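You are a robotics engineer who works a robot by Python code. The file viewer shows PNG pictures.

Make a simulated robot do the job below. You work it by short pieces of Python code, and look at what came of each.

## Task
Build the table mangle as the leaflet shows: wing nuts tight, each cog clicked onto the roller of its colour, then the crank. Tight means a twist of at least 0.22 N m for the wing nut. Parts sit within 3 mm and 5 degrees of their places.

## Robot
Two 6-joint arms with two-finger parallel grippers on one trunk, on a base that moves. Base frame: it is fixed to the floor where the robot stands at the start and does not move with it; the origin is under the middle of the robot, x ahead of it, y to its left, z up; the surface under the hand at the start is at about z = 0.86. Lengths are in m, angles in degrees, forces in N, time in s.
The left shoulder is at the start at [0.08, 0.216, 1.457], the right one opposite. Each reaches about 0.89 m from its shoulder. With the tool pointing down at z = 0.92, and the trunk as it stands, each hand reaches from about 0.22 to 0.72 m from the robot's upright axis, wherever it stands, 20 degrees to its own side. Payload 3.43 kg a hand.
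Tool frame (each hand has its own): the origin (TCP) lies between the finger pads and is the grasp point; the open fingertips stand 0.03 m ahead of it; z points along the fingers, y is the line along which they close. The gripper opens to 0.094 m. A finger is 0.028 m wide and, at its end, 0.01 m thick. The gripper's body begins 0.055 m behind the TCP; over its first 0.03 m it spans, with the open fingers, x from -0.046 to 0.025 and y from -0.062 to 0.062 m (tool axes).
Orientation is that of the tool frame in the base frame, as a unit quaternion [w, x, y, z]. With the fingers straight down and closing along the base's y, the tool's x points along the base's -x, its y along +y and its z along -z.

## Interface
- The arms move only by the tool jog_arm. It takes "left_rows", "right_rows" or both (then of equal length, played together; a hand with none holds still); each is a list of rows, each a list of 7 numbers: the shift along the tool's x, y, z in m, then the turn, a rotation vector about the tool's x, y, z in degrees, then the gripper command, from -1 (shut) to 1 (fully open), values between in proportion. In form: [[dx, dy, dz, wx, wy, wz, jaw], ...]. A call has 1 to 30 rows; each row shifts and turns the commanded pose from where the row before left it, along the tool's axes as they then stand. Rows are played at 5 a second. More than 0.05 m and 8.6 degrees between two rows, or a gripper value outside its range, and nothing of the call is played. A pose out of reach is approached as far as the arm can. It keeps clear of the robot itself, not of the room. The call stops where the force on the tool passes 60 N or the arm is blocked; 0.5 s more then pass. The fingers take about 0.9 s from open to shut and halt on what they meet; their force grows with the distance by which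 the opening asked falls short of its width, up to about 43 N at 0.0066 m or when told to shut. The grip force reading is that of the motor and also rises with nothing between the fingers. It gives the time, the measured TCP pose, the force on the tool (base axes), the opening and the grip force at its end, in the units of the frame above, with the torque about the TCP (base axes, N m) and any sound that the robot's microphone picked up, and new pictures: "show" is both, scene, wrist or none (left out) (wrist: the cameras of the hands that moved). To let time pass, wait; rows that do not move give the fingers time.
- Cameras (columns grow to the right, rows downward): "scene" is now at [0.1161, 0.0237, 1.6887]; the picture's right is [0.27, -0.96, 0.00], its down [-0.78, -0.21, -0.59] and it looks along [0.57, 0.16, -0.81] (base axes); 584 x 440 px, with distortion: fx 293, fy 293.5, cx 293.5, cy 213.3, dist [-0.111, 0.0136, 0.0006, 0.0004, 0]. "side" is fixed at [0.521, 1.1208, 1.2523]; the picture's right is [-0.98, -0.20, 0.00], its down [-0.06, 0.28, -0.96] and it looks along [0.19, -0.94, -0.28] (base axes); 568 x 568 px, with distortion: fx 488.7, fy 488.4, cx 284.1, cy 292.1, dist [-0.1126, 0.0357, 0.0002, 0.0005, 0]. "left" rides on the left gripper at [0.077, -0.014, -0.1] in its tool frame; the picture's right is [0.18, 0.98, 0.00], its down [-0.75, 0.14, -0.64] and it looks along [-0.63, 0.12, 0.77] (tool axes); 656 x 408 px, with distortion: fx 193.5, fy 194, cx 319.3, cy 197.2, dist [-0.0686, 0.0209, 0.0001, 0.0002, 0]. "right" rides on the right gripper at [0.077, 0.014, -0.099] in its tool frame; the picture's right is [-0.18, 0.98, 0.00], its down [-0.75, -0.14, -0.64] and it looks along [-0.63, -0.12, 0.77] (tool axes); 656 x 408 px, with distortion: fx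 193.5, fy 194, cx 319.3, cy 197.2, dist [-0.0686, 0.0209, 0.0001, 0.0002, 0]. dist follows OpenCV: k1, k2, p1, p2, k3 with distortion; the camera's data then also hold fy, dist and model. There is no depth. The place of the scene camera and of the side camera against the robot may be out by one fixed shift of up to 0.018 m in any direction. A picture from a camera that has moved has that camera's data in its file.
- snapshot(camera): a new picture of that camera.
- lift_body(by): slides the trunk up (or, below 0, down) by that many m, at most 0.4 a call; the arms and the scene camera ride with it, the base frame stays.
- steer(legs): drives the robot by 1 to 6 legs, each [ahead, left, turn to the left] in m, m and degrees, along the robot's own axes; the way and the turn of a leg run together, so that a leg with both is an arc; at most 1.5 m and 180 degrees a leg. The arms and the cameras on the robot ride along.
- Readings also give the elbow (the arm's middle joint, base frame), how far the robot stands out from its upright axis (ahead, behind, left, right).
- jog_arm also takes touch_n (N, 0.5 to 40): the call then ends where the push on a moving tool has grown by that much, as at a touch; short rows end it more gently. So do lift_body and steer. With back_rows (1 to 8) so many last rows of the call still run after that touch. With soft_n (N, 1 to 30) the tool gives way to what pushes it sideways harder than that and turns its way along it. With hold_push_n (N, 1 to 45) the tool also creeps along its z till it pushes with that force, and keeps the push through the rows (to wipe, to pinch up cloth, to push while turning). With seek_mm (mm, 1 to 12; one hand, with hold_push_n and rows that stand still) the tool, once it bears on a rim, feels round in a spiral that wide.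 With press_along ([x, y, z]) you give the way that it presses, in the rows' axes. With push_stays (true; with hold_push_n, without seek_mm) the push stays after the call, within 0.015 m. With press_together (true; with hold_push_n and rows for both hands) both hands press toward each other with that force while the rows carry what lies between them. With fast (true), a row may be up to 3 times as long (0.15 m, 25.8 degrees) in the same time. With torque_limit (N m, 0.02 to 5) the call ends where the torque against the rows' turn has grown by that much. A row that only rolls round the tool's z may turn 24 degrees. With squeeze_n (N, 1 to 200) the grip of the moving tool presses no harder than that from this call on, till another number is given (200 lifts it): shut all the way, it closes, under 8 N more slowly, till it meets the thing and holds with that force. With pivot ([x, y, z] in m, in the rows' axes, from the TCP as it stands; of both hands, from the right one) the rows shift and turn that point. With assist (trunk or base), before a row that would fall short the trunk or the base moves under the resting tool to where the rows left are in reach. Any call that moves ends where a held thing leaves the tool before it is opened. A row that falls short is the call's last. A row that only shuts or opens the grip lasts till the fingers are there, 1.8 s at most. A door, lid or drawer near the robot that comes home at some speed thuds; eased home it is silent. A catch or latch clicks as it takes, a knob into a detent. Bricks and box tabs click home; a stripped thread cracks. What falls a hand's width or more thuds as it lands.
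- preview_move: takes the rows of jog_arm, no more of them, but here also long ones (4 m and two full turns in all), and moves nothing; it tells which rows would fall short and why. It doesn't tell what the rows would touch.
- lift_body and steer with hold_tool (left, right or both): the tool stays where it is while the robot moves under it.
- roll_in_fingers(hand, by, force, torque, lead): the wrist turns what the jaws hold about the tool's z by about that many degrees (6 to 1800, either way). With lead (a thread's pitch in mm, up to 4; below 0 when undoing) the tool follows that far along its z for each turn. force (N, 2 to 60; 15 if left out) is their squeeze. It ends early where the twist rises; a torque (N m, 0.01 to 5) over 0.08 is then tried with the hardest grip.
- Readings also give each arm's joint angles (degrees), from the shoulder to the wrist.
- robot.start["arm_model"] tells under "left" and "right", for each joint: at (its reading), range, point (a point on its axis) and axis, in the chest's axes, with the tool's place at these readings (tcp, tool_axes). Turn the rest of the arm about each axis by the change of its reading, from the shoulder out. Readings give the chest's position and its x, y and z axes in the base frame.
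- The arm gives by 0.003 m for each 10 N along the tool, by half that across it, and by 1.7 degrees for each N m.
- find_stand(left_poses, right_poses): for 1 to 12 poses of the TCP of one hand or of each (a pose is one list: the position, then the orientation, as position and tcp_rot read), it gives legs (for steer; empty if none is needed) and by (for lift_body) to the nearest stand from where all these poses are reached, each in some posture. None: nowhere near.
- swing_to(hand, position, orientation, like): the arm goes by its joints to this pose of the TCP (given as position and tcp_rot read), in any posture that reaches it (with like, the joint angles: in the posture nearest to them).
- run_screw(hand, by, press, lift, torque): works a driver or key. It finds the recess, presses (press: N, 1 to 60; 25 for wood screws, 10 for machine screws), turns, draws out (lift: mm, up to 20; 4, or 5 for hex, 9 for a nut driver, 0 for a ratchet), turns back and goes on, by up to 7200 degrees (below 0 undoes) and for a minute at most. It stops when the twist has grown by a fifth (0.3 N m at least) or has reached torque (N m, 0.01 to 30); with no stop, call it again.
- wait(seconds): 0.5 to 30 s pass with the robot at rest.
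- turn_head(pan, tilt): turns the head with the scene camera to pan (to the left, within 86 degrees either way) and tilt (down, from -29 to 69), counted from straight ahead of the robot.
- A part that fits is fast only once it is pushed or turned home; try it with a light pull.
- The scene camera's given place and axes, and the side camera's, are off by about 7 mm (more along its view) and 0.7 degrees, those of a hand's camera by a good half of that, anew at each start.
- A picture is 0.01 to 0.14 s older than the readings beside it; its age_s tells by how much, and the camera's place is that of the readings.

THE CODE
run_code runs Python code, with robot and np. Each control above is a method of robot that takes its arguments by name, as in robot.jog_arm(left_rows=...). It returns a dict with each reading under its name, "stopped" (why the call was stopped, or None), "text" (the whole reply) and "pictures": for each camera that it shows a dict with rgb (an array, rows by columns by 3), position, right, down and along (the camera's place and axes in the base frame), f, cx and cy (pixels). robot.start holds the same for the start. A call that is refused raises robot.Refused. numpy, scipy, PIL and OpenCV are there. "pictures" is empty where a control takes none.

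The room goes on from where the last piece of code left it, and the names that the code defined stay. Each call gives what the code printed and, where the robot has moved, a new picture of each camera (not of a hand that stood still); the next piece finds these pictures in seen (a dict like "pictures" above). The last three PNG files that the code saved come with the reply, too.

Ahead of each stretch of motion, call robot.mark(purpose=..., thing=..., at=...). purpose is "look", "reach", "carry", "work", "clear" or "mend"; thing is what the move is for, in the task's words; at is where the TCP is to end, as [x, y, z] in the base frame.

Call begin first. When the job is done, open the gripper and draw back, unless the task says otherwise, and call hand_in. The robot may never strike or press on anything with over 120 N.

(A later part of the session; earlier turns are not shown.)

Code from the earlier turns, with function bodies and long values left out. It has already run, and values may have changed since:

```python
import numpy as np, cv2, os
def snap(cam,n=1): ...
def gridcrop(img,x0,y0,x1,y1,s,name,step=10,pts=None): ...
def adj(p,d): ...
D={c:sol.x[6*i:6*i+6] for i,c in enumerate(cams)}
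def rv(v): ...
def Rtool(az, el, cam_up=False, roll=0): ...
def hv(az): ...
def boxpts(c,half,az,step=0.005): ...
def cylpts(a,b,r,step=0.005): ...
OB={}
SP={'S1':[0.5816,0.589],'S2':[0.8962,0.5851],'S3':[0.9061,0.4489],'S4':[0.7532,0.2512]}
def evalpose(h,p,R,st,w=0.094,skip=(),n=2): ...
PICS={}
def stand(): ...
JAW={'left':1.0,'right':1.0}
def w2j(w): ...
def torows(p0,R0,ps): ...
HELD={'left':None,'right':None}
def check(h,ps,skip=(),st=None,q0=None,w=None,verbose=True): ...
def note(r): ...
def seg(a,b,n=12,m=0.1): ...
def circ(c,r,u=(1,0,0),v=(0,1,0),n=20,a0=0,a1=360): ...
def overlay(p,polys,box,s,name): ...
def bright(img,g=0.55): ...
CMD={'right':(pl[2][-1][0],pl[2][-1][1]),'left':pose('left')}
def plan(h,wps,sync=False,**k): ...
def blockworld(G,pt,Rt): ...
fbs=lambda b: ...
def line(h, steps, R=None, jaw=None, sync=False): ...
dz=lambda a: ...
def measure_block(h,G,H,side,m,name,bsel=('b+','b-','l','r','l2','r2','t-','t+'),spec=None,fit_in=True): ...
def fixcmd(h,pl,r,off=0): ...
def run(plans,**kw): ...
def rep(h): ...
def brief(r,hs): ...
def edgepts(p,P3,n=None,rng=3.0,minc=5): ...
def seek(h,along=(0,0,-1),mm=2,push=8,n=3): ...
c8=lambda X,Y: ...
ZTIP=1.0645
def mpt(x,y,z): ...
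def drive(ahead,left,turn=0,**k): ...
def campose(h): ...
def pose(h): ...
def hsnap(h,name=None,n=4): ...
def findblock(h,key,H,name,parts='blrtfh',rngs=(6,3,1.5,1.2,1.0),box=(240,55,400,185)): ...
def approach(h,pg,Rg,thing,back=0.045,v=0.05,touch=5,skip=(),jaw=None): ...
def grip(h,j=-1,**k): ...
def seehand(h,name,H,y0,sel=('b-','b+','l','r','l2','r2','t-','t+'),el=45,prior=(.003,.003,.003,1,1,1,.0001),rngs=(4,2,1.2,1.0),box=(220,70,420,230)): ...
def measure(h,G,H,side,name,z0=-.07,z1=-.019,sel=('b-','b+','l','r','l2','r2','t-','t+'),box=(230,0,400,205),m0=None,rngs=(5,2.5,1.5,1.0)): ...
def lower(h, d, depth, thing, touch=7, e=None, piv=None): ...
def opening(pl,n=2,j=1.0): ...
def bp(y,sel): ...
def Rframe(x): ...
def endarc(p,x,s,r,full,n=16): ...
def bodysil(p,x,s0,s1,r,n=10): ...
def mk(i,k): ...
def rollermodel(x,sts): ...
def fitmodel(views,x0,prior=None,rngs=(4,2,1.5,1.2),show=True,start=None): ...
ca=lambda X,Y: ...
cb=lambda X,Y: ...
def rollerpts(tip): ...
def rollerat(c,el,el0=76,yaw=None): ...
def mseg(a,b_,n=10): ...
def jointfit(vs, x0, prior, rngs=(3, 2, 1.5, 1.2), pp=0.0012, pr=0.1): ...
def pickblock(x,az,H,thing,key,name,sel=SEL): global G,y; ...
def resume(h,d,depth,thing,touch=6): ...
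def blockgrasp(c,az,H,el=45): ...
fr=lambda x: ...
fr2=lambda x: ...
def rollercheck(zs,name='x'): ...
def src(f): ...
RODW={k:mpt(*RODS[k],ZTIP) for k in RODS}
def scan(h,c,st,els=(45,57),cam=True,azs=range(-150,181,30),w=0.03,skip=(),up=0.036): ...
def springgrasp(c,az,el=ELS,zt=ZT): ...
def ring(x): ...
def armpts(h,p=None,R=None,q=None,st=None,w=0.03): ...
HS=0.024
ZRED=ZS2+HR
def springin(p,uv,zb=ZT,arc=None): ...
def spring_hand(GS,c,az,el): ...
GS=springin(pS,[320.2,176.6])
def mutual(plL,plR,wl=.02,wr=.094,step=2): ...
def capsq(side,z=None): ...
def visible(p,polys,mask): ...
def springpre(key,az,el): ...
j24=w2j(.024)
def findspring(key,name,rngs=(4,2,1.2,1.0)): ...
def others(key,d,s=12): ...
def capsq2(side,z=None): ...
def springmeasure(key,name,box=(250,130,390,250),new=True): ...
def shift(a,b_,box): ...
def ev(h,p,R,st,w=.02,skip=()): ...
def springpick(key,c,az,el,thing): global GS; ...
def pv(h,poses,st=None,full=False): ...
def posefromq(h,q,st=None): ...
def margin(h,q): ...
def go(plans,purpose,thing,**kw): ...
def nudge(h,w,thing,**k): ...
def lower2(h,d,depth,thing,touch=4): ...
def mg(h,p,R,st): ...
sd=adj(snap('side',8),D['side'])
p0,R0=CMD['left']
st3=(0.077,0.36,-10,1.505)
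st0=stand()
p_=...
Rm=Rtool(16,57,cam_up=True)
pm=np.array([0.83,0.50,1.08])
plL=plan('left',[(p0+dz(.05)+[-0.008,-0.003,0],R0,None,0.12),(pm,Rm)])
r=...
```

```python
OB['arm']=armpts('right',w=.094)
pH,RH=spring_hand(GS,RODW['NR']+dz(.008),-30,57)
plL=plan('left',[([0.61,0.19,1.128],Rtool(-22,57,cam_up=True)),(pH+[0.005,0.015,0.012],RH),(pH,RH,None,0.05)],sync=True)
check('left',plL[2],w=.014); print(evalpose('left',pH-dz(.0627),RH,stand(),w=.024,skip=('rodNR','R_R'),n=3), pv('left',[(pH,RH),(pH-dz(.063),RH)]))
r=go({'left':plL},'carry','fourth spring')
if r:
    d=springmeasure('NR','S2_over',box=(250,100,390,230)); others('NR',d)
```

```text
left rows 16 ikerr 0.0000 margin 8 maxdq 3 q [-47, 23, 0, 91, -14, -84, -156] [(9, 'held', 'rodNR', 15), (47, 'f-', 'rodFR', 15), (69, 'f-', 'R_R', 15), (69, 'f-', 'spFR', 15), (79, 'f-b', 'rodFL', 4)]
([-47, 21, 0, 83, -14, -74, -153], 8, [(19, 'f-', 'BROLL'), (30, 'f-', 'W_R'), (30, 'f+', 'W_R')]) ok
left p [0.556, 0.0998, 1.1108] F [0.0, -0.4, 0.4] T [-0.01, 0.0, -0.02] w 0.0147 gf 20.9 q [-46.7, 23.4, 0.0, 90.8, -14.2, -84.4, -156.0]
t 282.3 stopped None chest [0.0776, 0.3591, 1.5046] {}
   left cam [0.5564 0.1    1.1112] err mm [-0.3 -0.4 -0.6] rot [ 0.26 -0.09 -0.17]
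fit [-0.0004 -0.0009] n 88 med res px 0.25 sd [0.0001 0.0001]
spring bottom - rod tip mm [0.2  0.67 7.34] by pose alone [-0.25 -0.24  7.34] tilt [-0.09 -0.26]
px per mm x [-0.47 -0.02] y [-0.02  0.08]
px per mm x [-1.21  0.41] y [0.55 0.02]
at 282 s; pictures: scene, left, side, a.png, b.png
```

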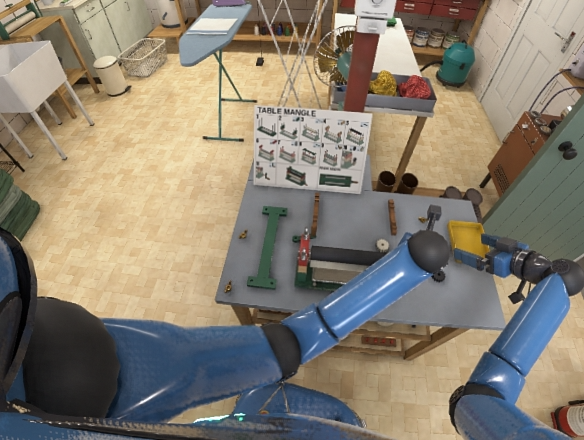

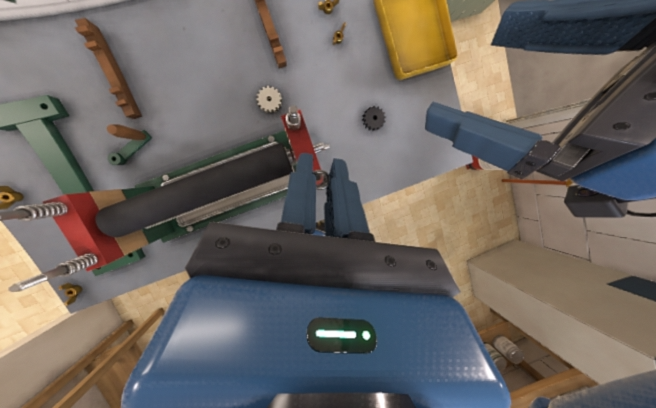

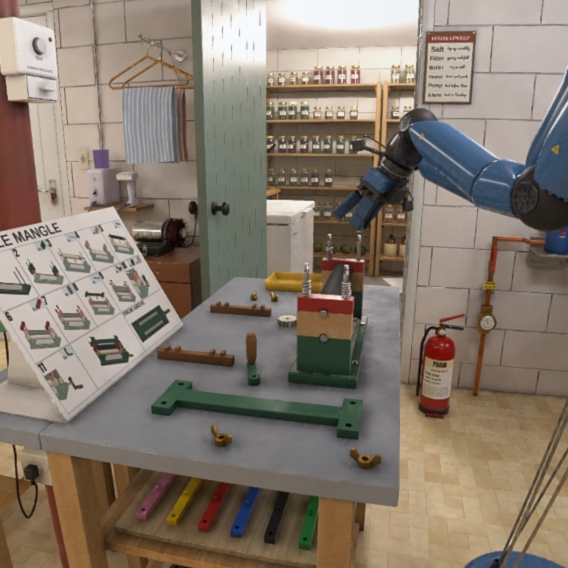

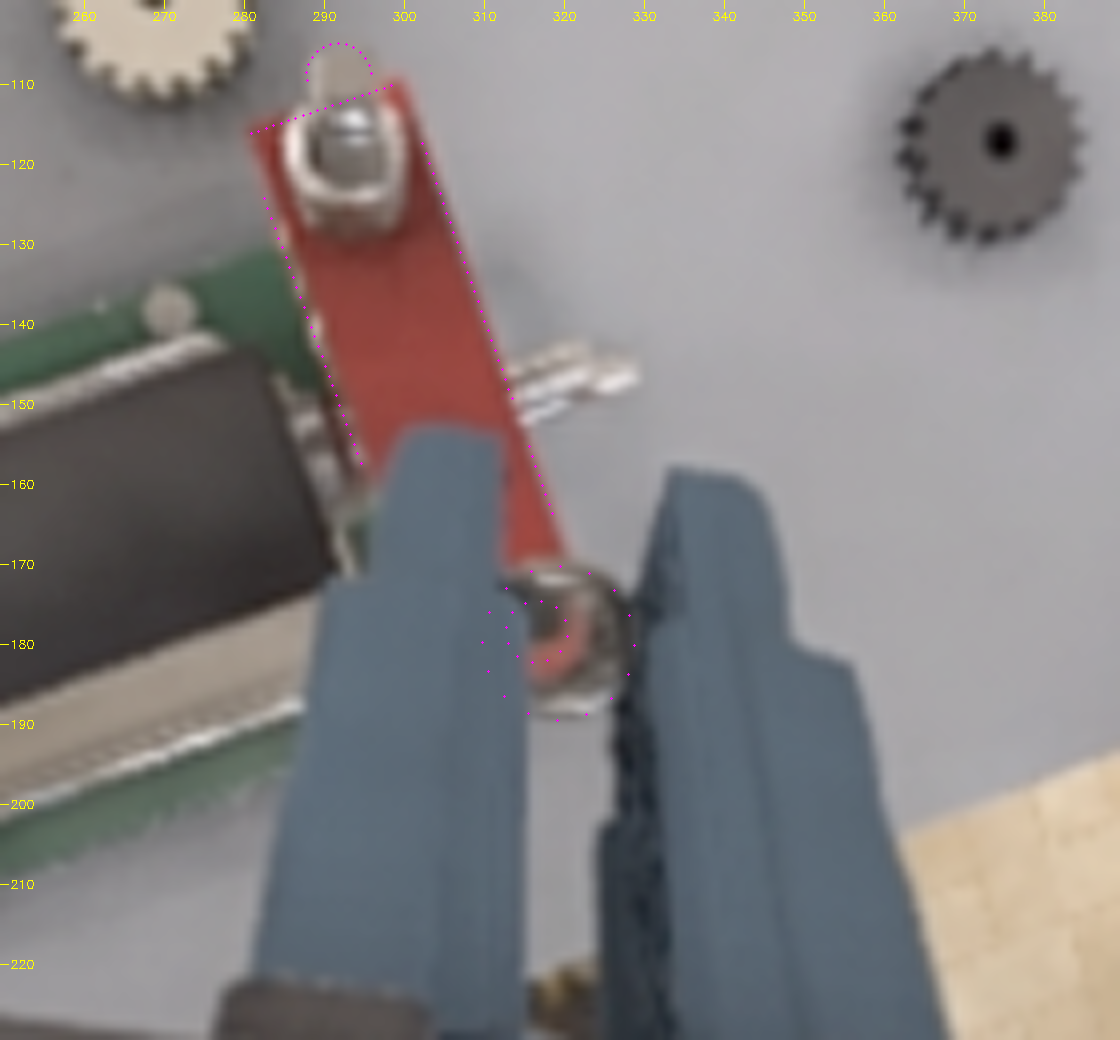

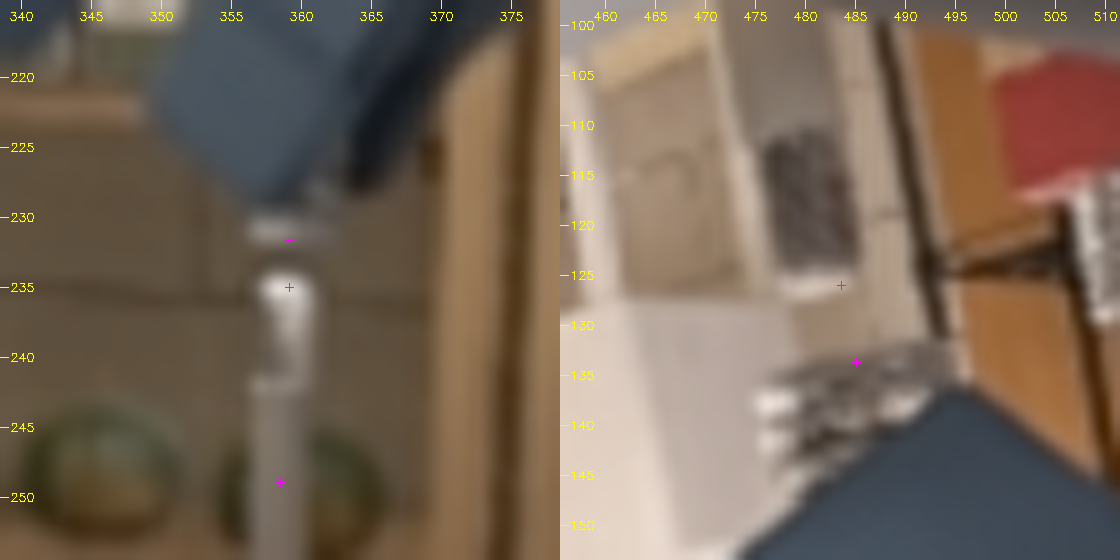

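```python
r=nudge('left',[.0010,-.0006,-.0045],'fourth spring')
d=springmeasure('NR','S2_near',box=(285,150,345,200)); others('NR',d)
gridcrop(bright(PICS['S2_near']['rgb'],.7),303,163,335,195,24,'a.png',step=5)
```

```text
left p [0.5573, 0.1001, 1.1068] F [0.2, 0.5, 0.3] T [0.0, -0.01, -0.01] w 0.0147 gf 20.6 q [-46.6, 23.3, 0.0, 90.2, -14.2, -83.6, -155.8]
t 283.4 stopped None chest [0.0779, 0.3607, 1.5042] {}
   left cam [0.5572 0.1005 1.1065] err mm [-0.5  0.8 -0.9] rot [ 0.21 -0.1  -0.12]
fit [-0.0005 -0.0003] n 92 med res px 0.27 sd [0.0001 0.    ]
spring bottom - rod tip mm [1.03 0.6  2.64] by pose alone [0.55 0.3  2.64] tilt [-0.1  -0.21]
px per mm x [-0.47 -0.02] y [-0.02  0.08]
px per mm x [-1.22  0.42] y [0.56 0.02]
at 283 s; pictures: scene, left, side, b.png, a.png
```

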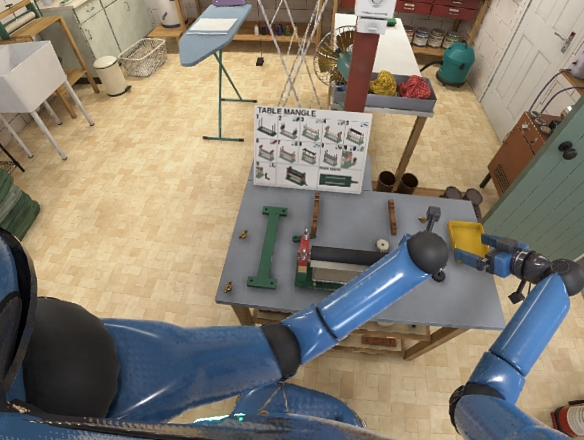

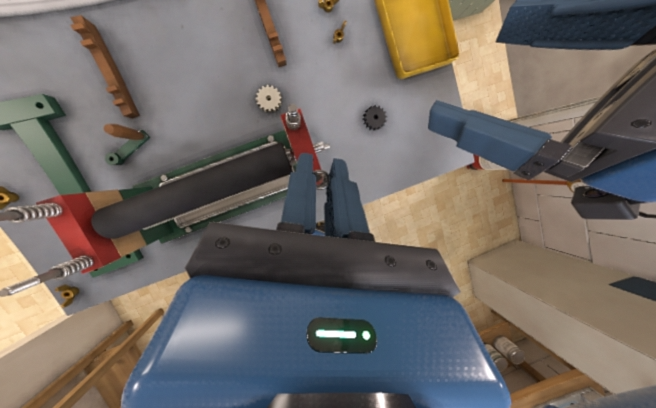

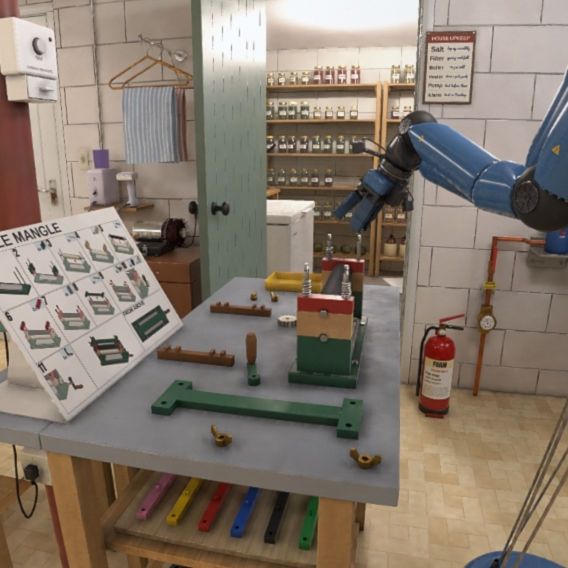

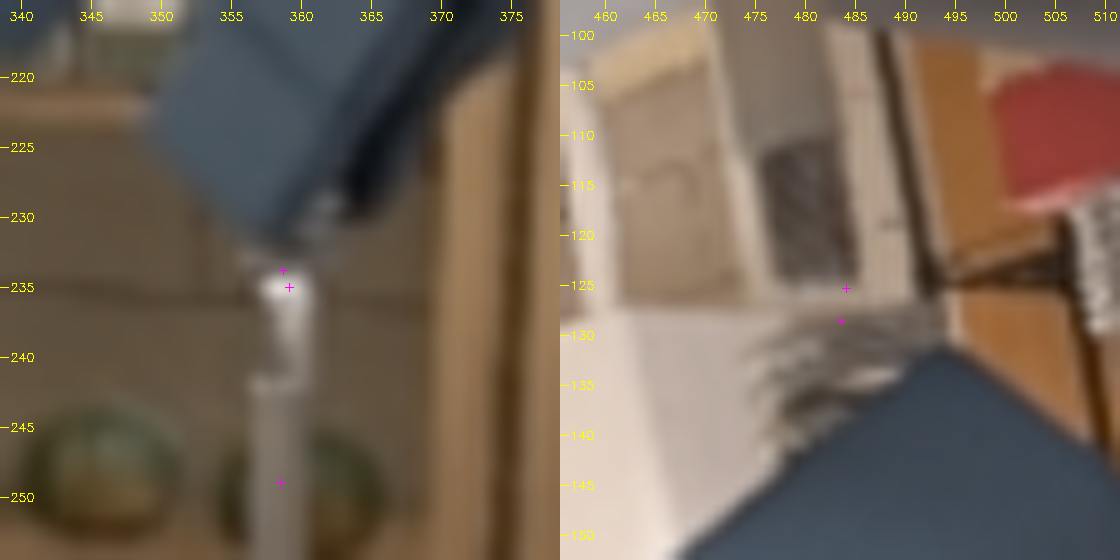

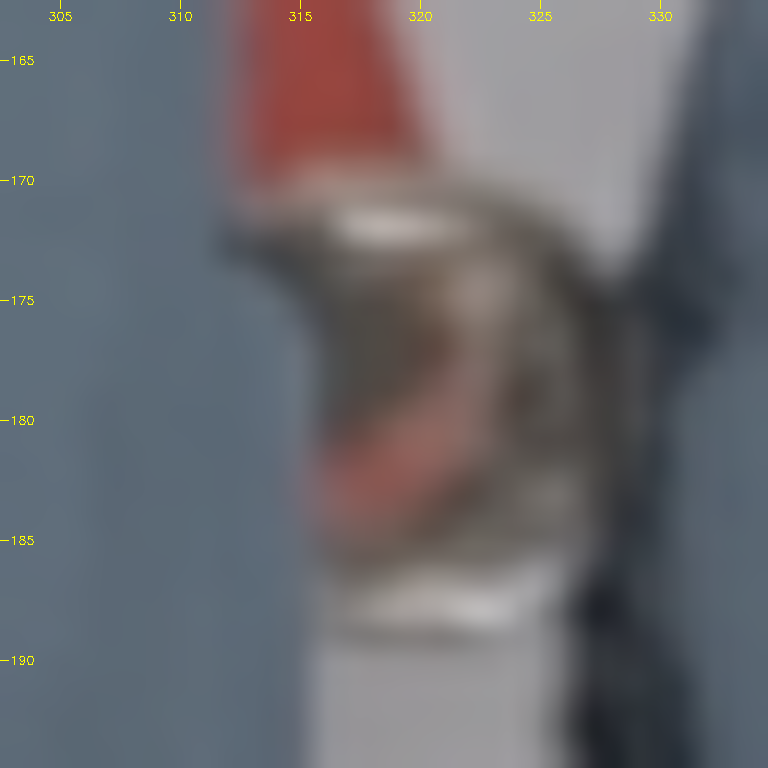

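```python
b=lower2('left',np.array([-.0009,.0008,.0026]),ZTIP-ZRED,'fourth spring')
if b<0.045:
    d=springmeasure('NR','S2_t1',box=(285,150,345,200)); others('NR',d); gridcrop(bright(PICS['S2_t1']['rgb'],.7),303,163,335,195,24,'a.png',step=5)
```

```text
left p [0.5587, 0.0993, 1.0892] F [1.0, -0.4, 0.3] T [0.03, 0.01, 0.01] w 0.0147 gf 20.9 q [-46.6, 22.7, 0.0, 87.9, -14.2, -80.9, -155.2]
t 285.9 stopped stopped in row 10 (left hand): the force on the tool changed by as much as was asked; the commanded pose now lies on the row's line, as far along as the tool got chest [0.0781, 0.3602, 1.5041] {}
   left cam [0.5582 0.1    1.0891] err mm [-0.4  1.   0. ] rot [ 0.29 -0.06 -0.17]
below tips mm 14.7 of 54.7
fit [-0.      0.0001] n 98 med res px 0.13 sd [0.0001 0.    ]
spring bottom - rod tip mm [  1.51  -0.32 -14.69] by pose alone [  1.48  -0.19 -14.69] tilt [-0.06 -0.29]
px per mm x [-0.47 -0.02] y [-0.02  0.08]
px per mm x [-1.22  0.42] y [0.55 0.02]
at 286 s; pictures: scene, left, side, b.png, a.png
```

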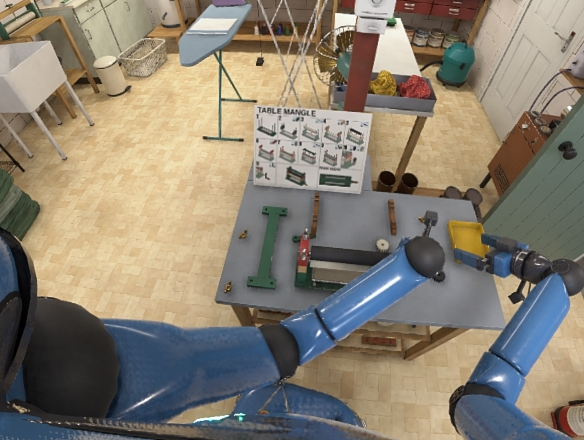

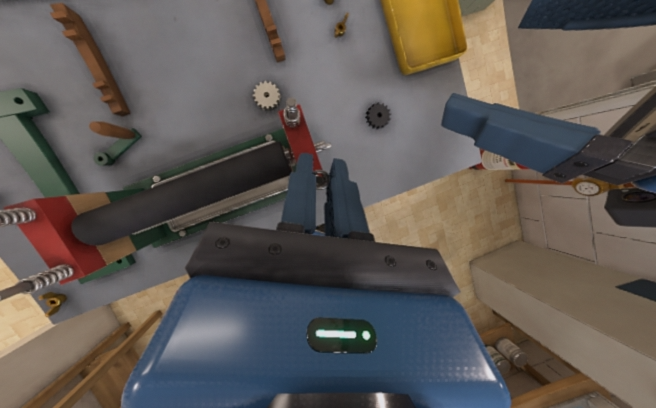

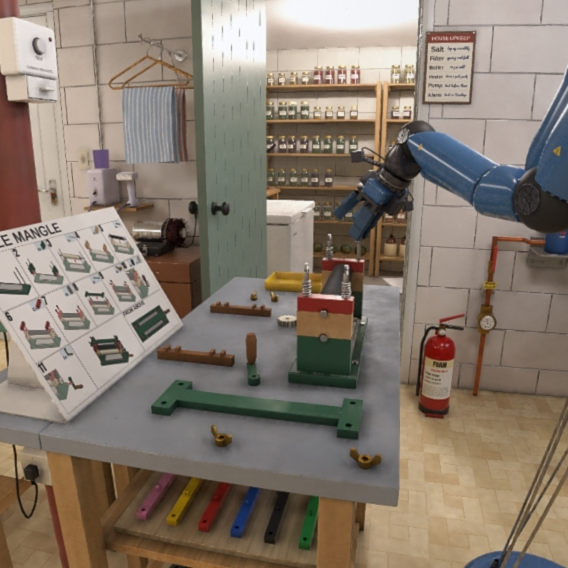

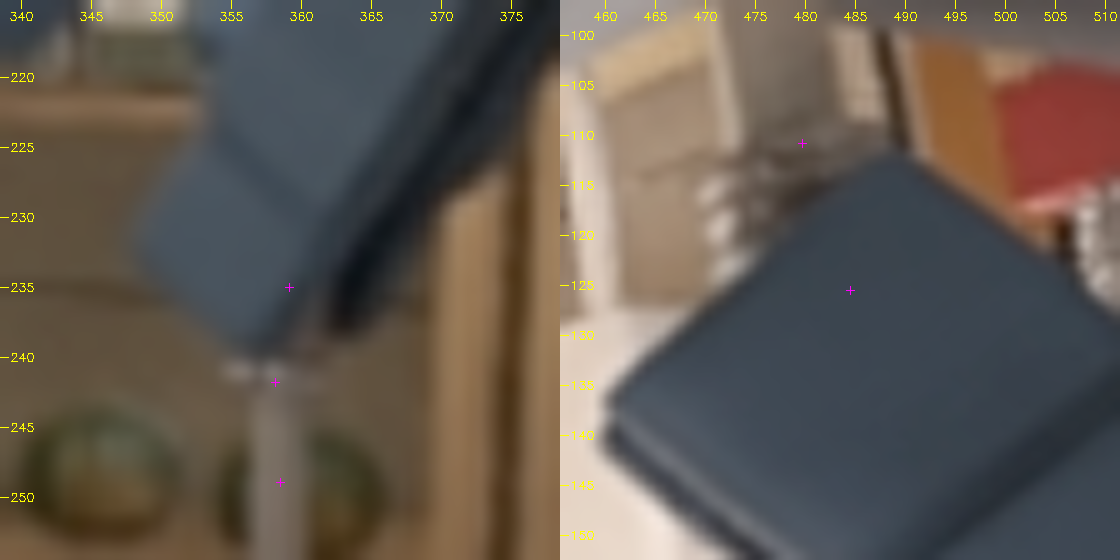

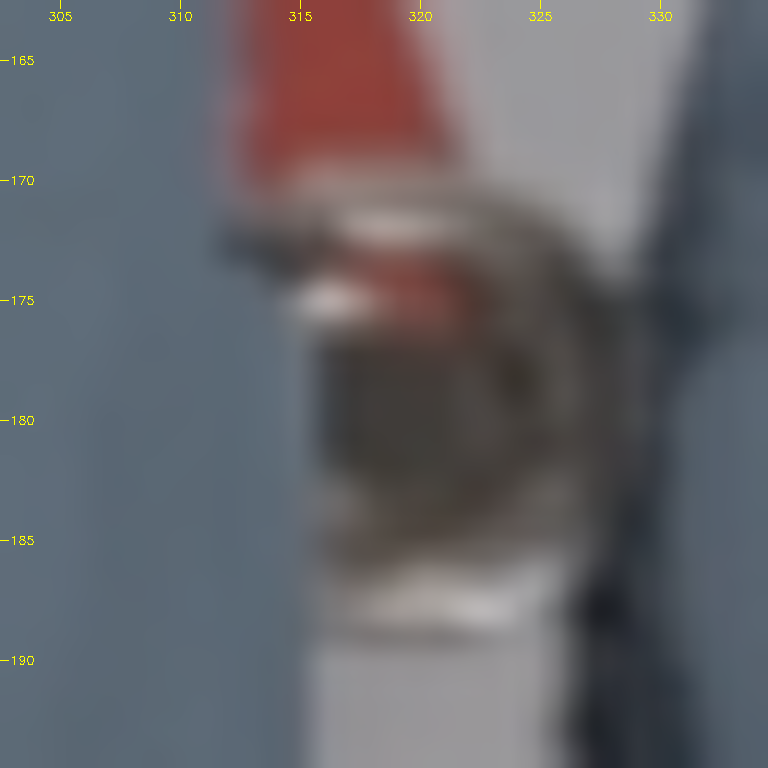

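```python
r=resume('left',np.array([.0009,-.0003,-.0147]),ZTIP-ZRED,'fourth spring',touch=4)
pS=hsnap('left','S2_seat',n=6); gridcrop(bright(pS['rgb'],.7),303,163,335,195,24,'a.png',step=5)
```

```text
left p [0.557, 0.0987, 1.0496] F [0.5, -0.9, 1.5] T [-0.01, -0.02, -0.01] w 0.0147 gf 20.8 q [-46.7, 21.4, 0.0, 82.7, -14.7, -74.5, -153.4]
t 289.4 stopped stopped in row 12 (left hand): the force on the tool changed by as much as was asked; the commanded pose now lies on the row's line, as far along as the tool got chest [0.0782, 0.3604, 1.5041] {}
   left cam [0.5567 0.0994 1.0501] err mm [-1.   0.1  0. ] rot [ 0.24 -0.14 -0.13]
below tips mm 53.8 of 54.699999999999974
at 289 s; pictures: scene, left, side, a.png
```

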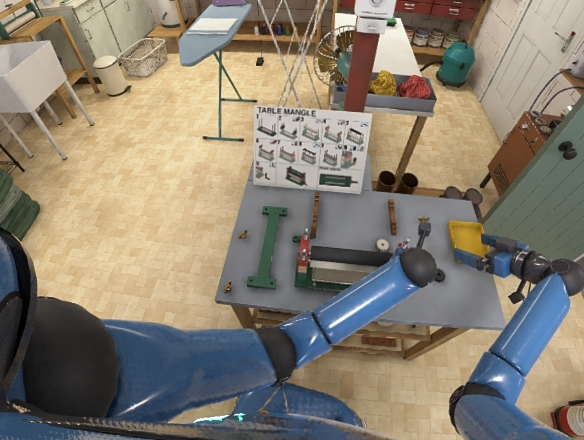

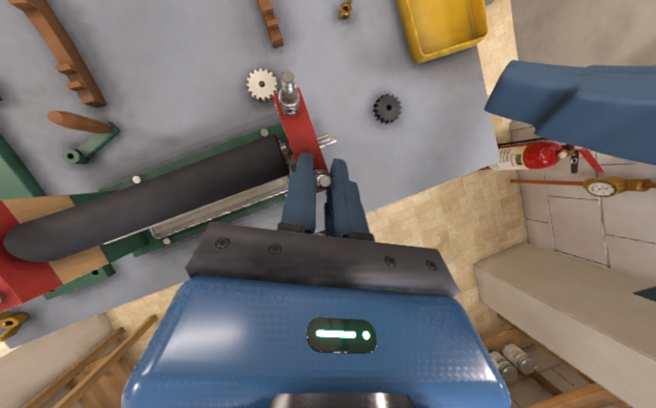

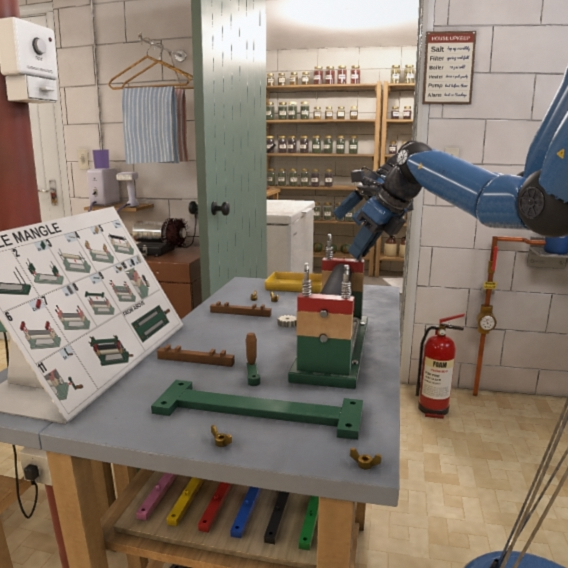

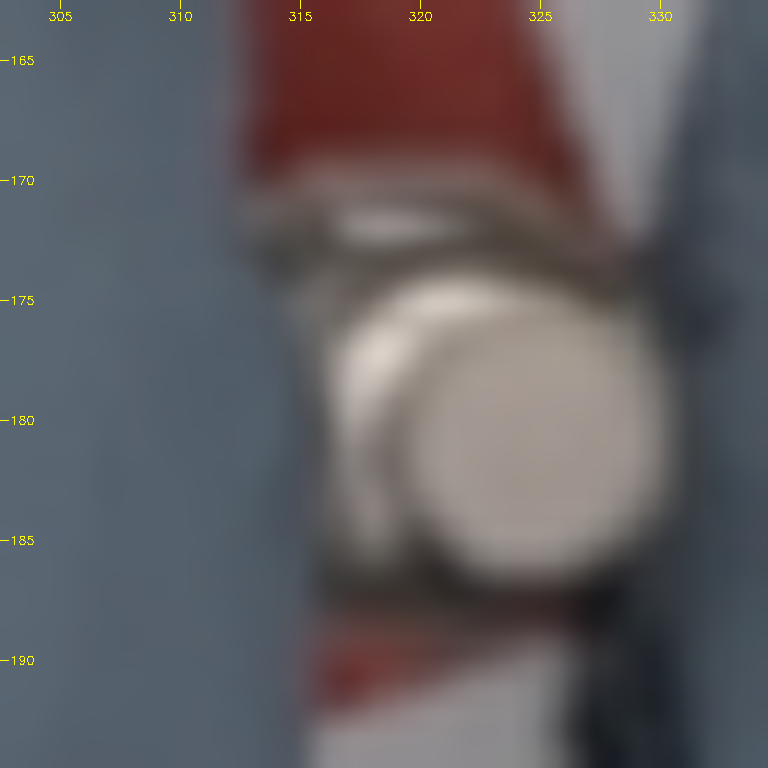

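```python
HELD['left']=None; OB['spNR']=cylpts(mpt(-.032,-.14,ZRED),mpt(-.032,-.14,ZRED+HS),.007,.004)
p1=adj(PICS['S3_near'],D['left']); p2=adj(PICS['S1_seat'],D['left']); p3_=adj(PICS['S1_in'],D['left']); sd=adj(snap('side',8),D['side'])
def barpolys(c,R,ww,te,tw,T,parts,hr=.0045):
    # bar frame: x along the bar, z up, origin at the middle of the top face
    f=lambda a,b,n=10,m=.1: seg(a,b,n,m)@R.T+c; P=[]; L=.14
    if 'w' in parts: P+=[f((-L+te,s*ww,0),(L-te,s*ww,0),30,.03) for s in (1,-1)]
    for e,k in ((1,'+'),(-1,'-')):
        if 'h'+k in parts: P+=[circ((e*L,s*.032,0),hr,n=14)@R.T+c for s in (1,-1)]
        if 'e'+k in parts: P+=[f((e*(L+te),-tw,0),(e*(L+te),tw,0),16)]+[f((e*(L-te),s*tw,0),(e*(L+te),s*tw,0),6,.15) for s in (1,-1)]+[f((e*(L-te),s*ww,0),(e*(L-te),s*tw,0),6,.15) for s in (1,-1)]
    return P
xb=np.array([0.688,0.4975,0.873,-1.0,.016,.014,.045])
fb=lambda x:barpolys(x[:3],rv([0,0,x[3]]),x[4],x[5],x[6],.013,('w','h+','h-','e+','e-'))
overlay(p1,fb(xb),(200,5,290,205),5,'a.png'); overlay(p3_,fb(xb),(380,185,590,300),5,'b.png'); overlay(sd,fb(xb),(140,370,380,450),5,'c.png')
```

```text
at 289 s; pictures: a.png, b.png, c.png
```

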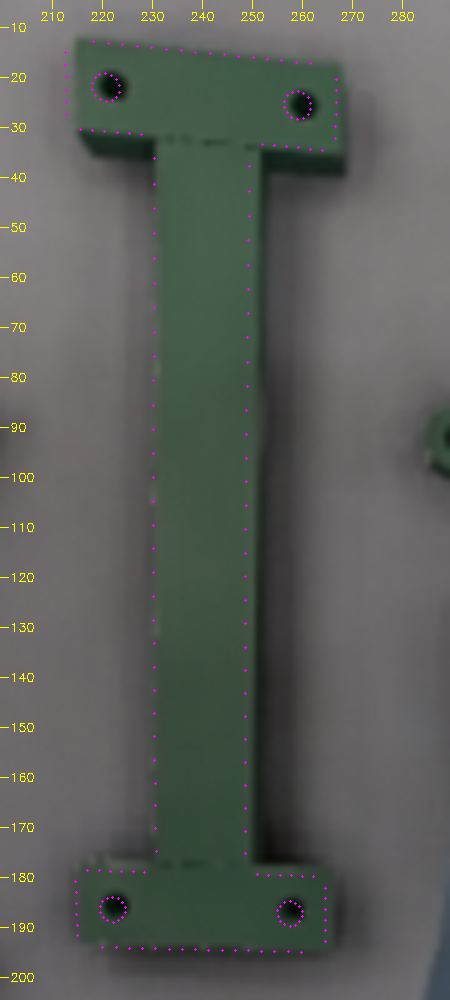

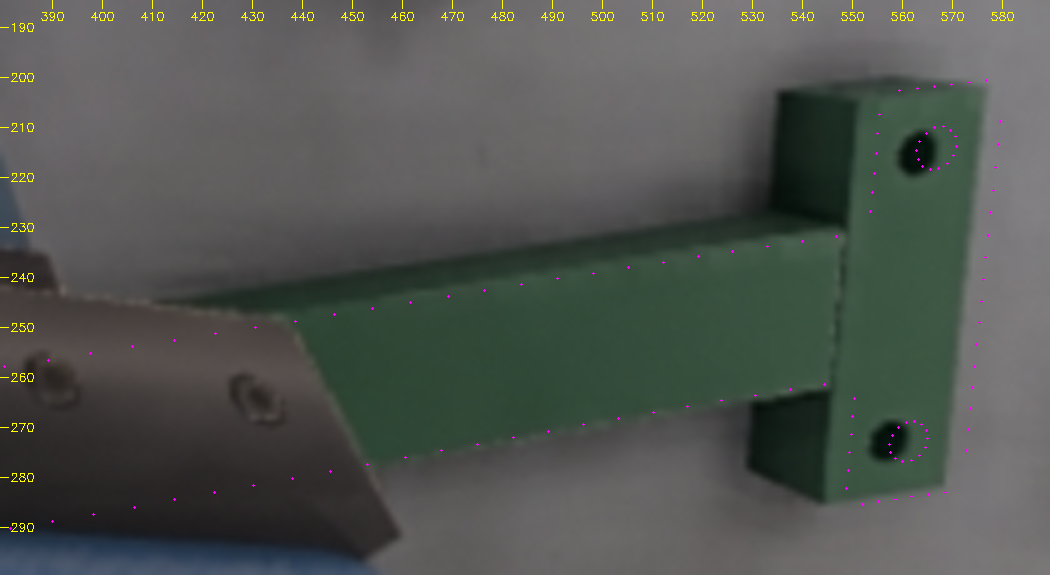

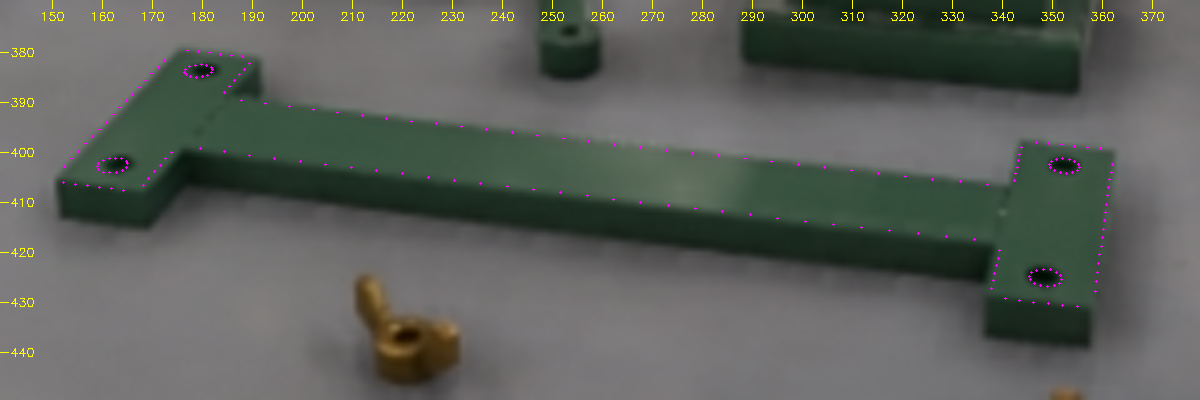

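```python
pr=np.array([.003,.003,.003,1,.002,.002,.002])
for nm,pp in (('S3_near',p1),('S1_seat',p2),('side',sd),('S1_over',adj(PICS['S1_over'],D['left']))):
    print(nm,end=' '); x=fitmodel([(pp,fb)],xb,pr,rngs=(3,2,1.2,1.0))
    if nm=='S3_near': xb1=x; overlay(p1,fb(x),(200,5,290,205),5,'a.png')
    if nm=='side': xs=x
# thickness from the side picture: lower edges
ft=lambda t:[seg((-.12,xs[4],-t[0]),(.12,xs[4],-t[0]),30)@rv([0,0,xs[3]]).T+xs[:3]]+[seg((e*.14-.012,xs[6],-t[0]),(e*.14+.012,xs[6],-t[0]),8)@rv([0,0,xs[3]]).T+xs[:3] for e in (1,-1)]
t=fitmodel([(sd,ft)],[.012],np.array([.003]),rngs=(2,1.2,1)); overlay(sd,fb(xs)+ft(t),(140,370,380,450),5,'c.png')
```

```text
S3_near fit [ 0.6899  0.4962  0.8703 -1.2144  0.0174  0.0152  0.0459] n 190 med res px 0.23 sd [0.0001 0.0001 0.0002 0.0332 0.0001 0.0001 0.0002]
S1_seat fit [ 0.6887  0.4961  0.8703 -1.3724  0.0175  0.0149  0.0449] n 186 med res px 0.12 sd [0.0001 0.0001 0.0001 0.0238 0.0001 0.0001 0.0001]
side fit [ 0.6887  0.4919  0.87   -1.1061  0.0178  0.0149  0.0451] n 195 med res px 0.15 sd [0.0001 0.0003 0.0002 0.0429 0.0001 0.0001 0.0002]
S1_over fit [ 0.688   0.4965  0.8701 -1.3626  0.0176  0.0152  0.0447] n 191 med res px 0.18 sd [0.0001 0.0001 0.0002 0.0297 0.0001 0.0001 0.0001]
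fit [0.0133] n 46 med res px 0.12 sd [0.0001]
at 289 s; pictures: a.png, c.png
```

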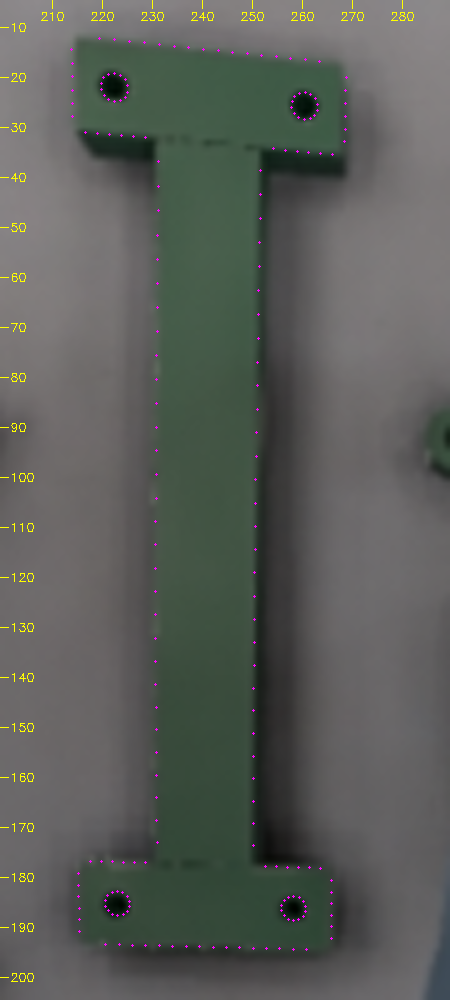

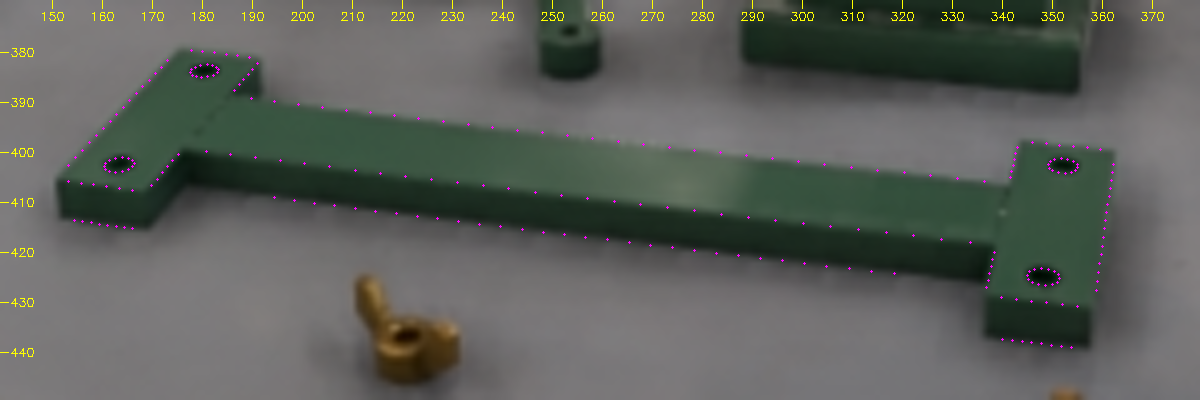

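```python
BAR=np.array([0.6888,0.4963,0.8703]); BAZ=-1.33; TB=0.012; ELB=76
def barpts(): return np.r_[boxpts([0,0,-.006],[.125,.0175,.006],0),boxpts([.14,0,-.006],[.015,.045,.006],0),boxpts([-.14,0,-.006],[.015,.045,.006],0)]
OB['bar']=barpts()@rv([0,0,BAZ]).T+BAR
def bargrasp(c,az):
    e=np.radians(ELB); low=.030*np.sin(e)+.014*np.cos(e)
    return np.r_[c[:2],c[2]-TB+0.002+low]-0.004*hv(az),Rtool(az,ELB)
pgB,RgB=bargrasp(BAR,BAZ); preB=pgB+dz(.085)-0.012*hv(BAZ); print(pgB)
p0,R0=CMD['left']; JAW['left']=j24; j56=w2j(.056)
plL=opening(plan('left',[(p0+dz(.075)+0.01*hv(-30),R0,j24,0.11),([0.62,0.25,1.125],Rtool(-24,60,roll=125),w2j(.035)),([0.675,0.44,1.09],Rtool(-10,68,roll=50),j56),(preB,RgB,j56)],om=42),n=2,j=j24); JAW['left']=-1.
check('left',plL[2][:5],skip=('spNR',)); check('left',plL[2][5:])
st=stand()
for p_,az in [((0.685,0.496,1.0),-1.3),((0.685,0.48,1.10),-15),((0.66,0.38,1.118),-45),((0.62,0.28,1.118),-80),((0.6007,0.238,1.106),-91.5),((0.6007,0.238,1.069),-91.5)]: print(p_,az,ev('left',p_,Rtool(az,ELB),st,w=.035))
```

```text
[0.6848 0.4964 0.8928]
left rows 5 ikerr 0.0000 margin 8 maxdq 3 q [-46, 23, 0, 86, -14, -79, -155] [(7, 'f-', 'R_R', 0), (8, 'f-', 'rodNR', 4), (19, 'f-', 'BROLL', 0), (30, 'f-', 'rodFR', 4), (30, 'f-', 'spFR', 2)]
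left rows 29 ikerr 0.0000 margin 9 maxdq 8 q [2, 12, 0, 87, -2, -86, 7] [(-4, 'f-', 'rodFL', 16), (10, 'f+', 'rodNR', 0), (23, 'f-', 'spFL', 17), (33, 'f-', 'rodFR', 0), (36, 'f+', 'spNR', 0)]
(0.685, 0.496, 1.0) -1.3 q4 88 q6 -89 q7 7 m26 (57, 'rail', 'spFL')
(0.685, 0.48, 1.1) -15 q4 100 q6 -106 q7 -6 m9 (83, 'f-b', 'rodFL')
(0.66, 0.38, 1.118) -45 q4 101 q6 -109 q7 -24 m6 (21, 'f-', 'rodFL')
(0.62, 0.28, 1.118) -80 q4 96 q6 -111 q7 -46 m4 (78, 'f-', 'BROLL')
(0.6007, 0.238, 1.106) -91.5 q4 91 q6 -109 q7 -53 m6 (68, 'f+', 'BROLL')
(0.6007, 0.238, 1.069) -91.5 q4 87 q6 -103 q7 -54 m12 (32, 'f+', 'BROLL')
at 289 s; pictures: none, as the robot has not moved
```

```python
JAW['left']=j24
plL=opening(plan('left',[(p0+dz(.08)+0.012*hv(-30),R0,j24,0.11),([0.645,0.23,1.128],Rtool(-24,60,roll=130),w2j(.035)),([0.725,0.39,1.115],Rtool(-12,66,roll=70),w2j(.045)),([0.70,0.485,1.05],Rtool(-4,72,roll=20),j56),(preB,RgB,j56)],om=42),n=2,j=j24); JAW['left']=-1.
check('left',plL[2][:5],skip=('spNR',)); check('left',plL[2][5:])
```

```text
left rows 5 ikerr 0.0000 margin 8 maxdq 3 q [-46, 23, 0, 86, -14, -79, -155] [(7, 'f-', 'R_R', 0), (8, 'f-', 'rodNR', 4), (19, 'f-', 'BROLL', 0), (29, 'f-', 'rodFR', 4), (30, 'f-', 'spFR', 2)]
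left rows 29 ikerr 0.0000 margin 9 maxdq 8 q [2, 12, 0, 87, -2, -86, 7] [(11, 'f-', 'rodNR', 0), (33, 'f-', 'rodFR', 0), (37, 'f-', 'spNR', 0), (48, 'f-b', 'rodFL', 14), (52, 'rail', 'R_L', 28)]
at 289 s; pictures: none, as the robot has not moved
```

```python
preB=pgB+dz(.13)+0.004*hv(BAZ); JAW['left']=j24
plL=opening(plan('left',[(p0+dz(.08)+0.012*hv(-30),R0,j24,0.13),([0.645,0.23,1.128],Rtool(-24,60,roll=135),w2j(.035),0.19),([0.722,0.39,1.115],Rtool(-12,66,roll=80),w2j(.045),0.19),(preB,RgB,j56,0.19)],om=42.5,blend=0.5),n=2,j=j24); JAW['left']=-1.
check('left',plL[2][5:]); print(len(plL[2]),np.abs([np.linalg.norm(x[3:6]) for x in torows(*plL)]).max())
```

```text
left rows 27 ikerr 0.0000 margin 9 maxdq 10 q [2, 16, 0, 91, -2, -93, 6] [(20, 'f+', 'rodNR', 0), (41, 'f-', 'rodFR', 0), (46, 'f-b', 'rodFL', 17), (50, 'f+', 'spNR', 0), (54, 'f-b', 'spFL', 19)]
32 8.489748014212353
at 289 s; pictures: none, as the robot has not moved
```

```python
JAW['left']=j24
plL=opening(plan('left',[(p0+dz(.08)+0.012*hv(-30),R0,j24,0.13),([0.645,0.23,1.128],Rtool(-24,60,roll=135),w2j(.035),0.19),([0.722,0.39,1.115],Rtool(-12,66,roll=80),w2j(.045),0.19),(preB,Rtool(BAZ,ELB,roll=17),j56,0.19)],om=42.5,blend=0.5),n=2,j=j24); JAW['left']=-1.
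check('left',plL[2][5:]); print(len(plL[2]))
r=go({'left':plL},'reach','top bar')
if r:
    pB=hsnap('left','bar_pre',n=6)
    fbar=lambda x,parts=('w','h+','h-','e+','e-'):barpolys(x[:3],rv([0,0,x[3]]),.0175,.015,.045,.012,parts)
    overlay(pB,fbar(np.r_[BAR,BAZ]),(220,0,440,250),4,'a.png')
    sd=adj(snap('side',8),D['side']); gridcrop(bright(sd['rgb'],.8),285,225,375,310,11,'b.png',step=5)
```

```text
left rows 25 ikerr 0.0000 margin 9 maxdq 10 q [2, 16, 0, 91, -2, -93, -11] [(20, 'f+', 'rodNR', 0), (41, 'f-', 'rodFR', 0), (44, 'f-b', 'rodFL', 17), (50, 'f+', 'spNR', 0), (54, 'f-b', 'spFL', 18)]
30
left p [0.6883, 0.4966, 1.0221] F [0.1, 0.9, 0.1] T [0.02, -0.01, -0.02] w 0.0553 gf 0.1 q [2.1, 16.0, 0.0, 90.6, -1.7, -92.7, -10.7]
t 296.1 stopped None chest [0.078, 0.3607, 1.5042] {}
   left cam [0.6893 0.4969 1.0226] err mm [ 0.5  0.6 -0.2] rot [0.14 0.03 0.12]
at 296 s; pictures: scene, left, side, a.png, b.png
```

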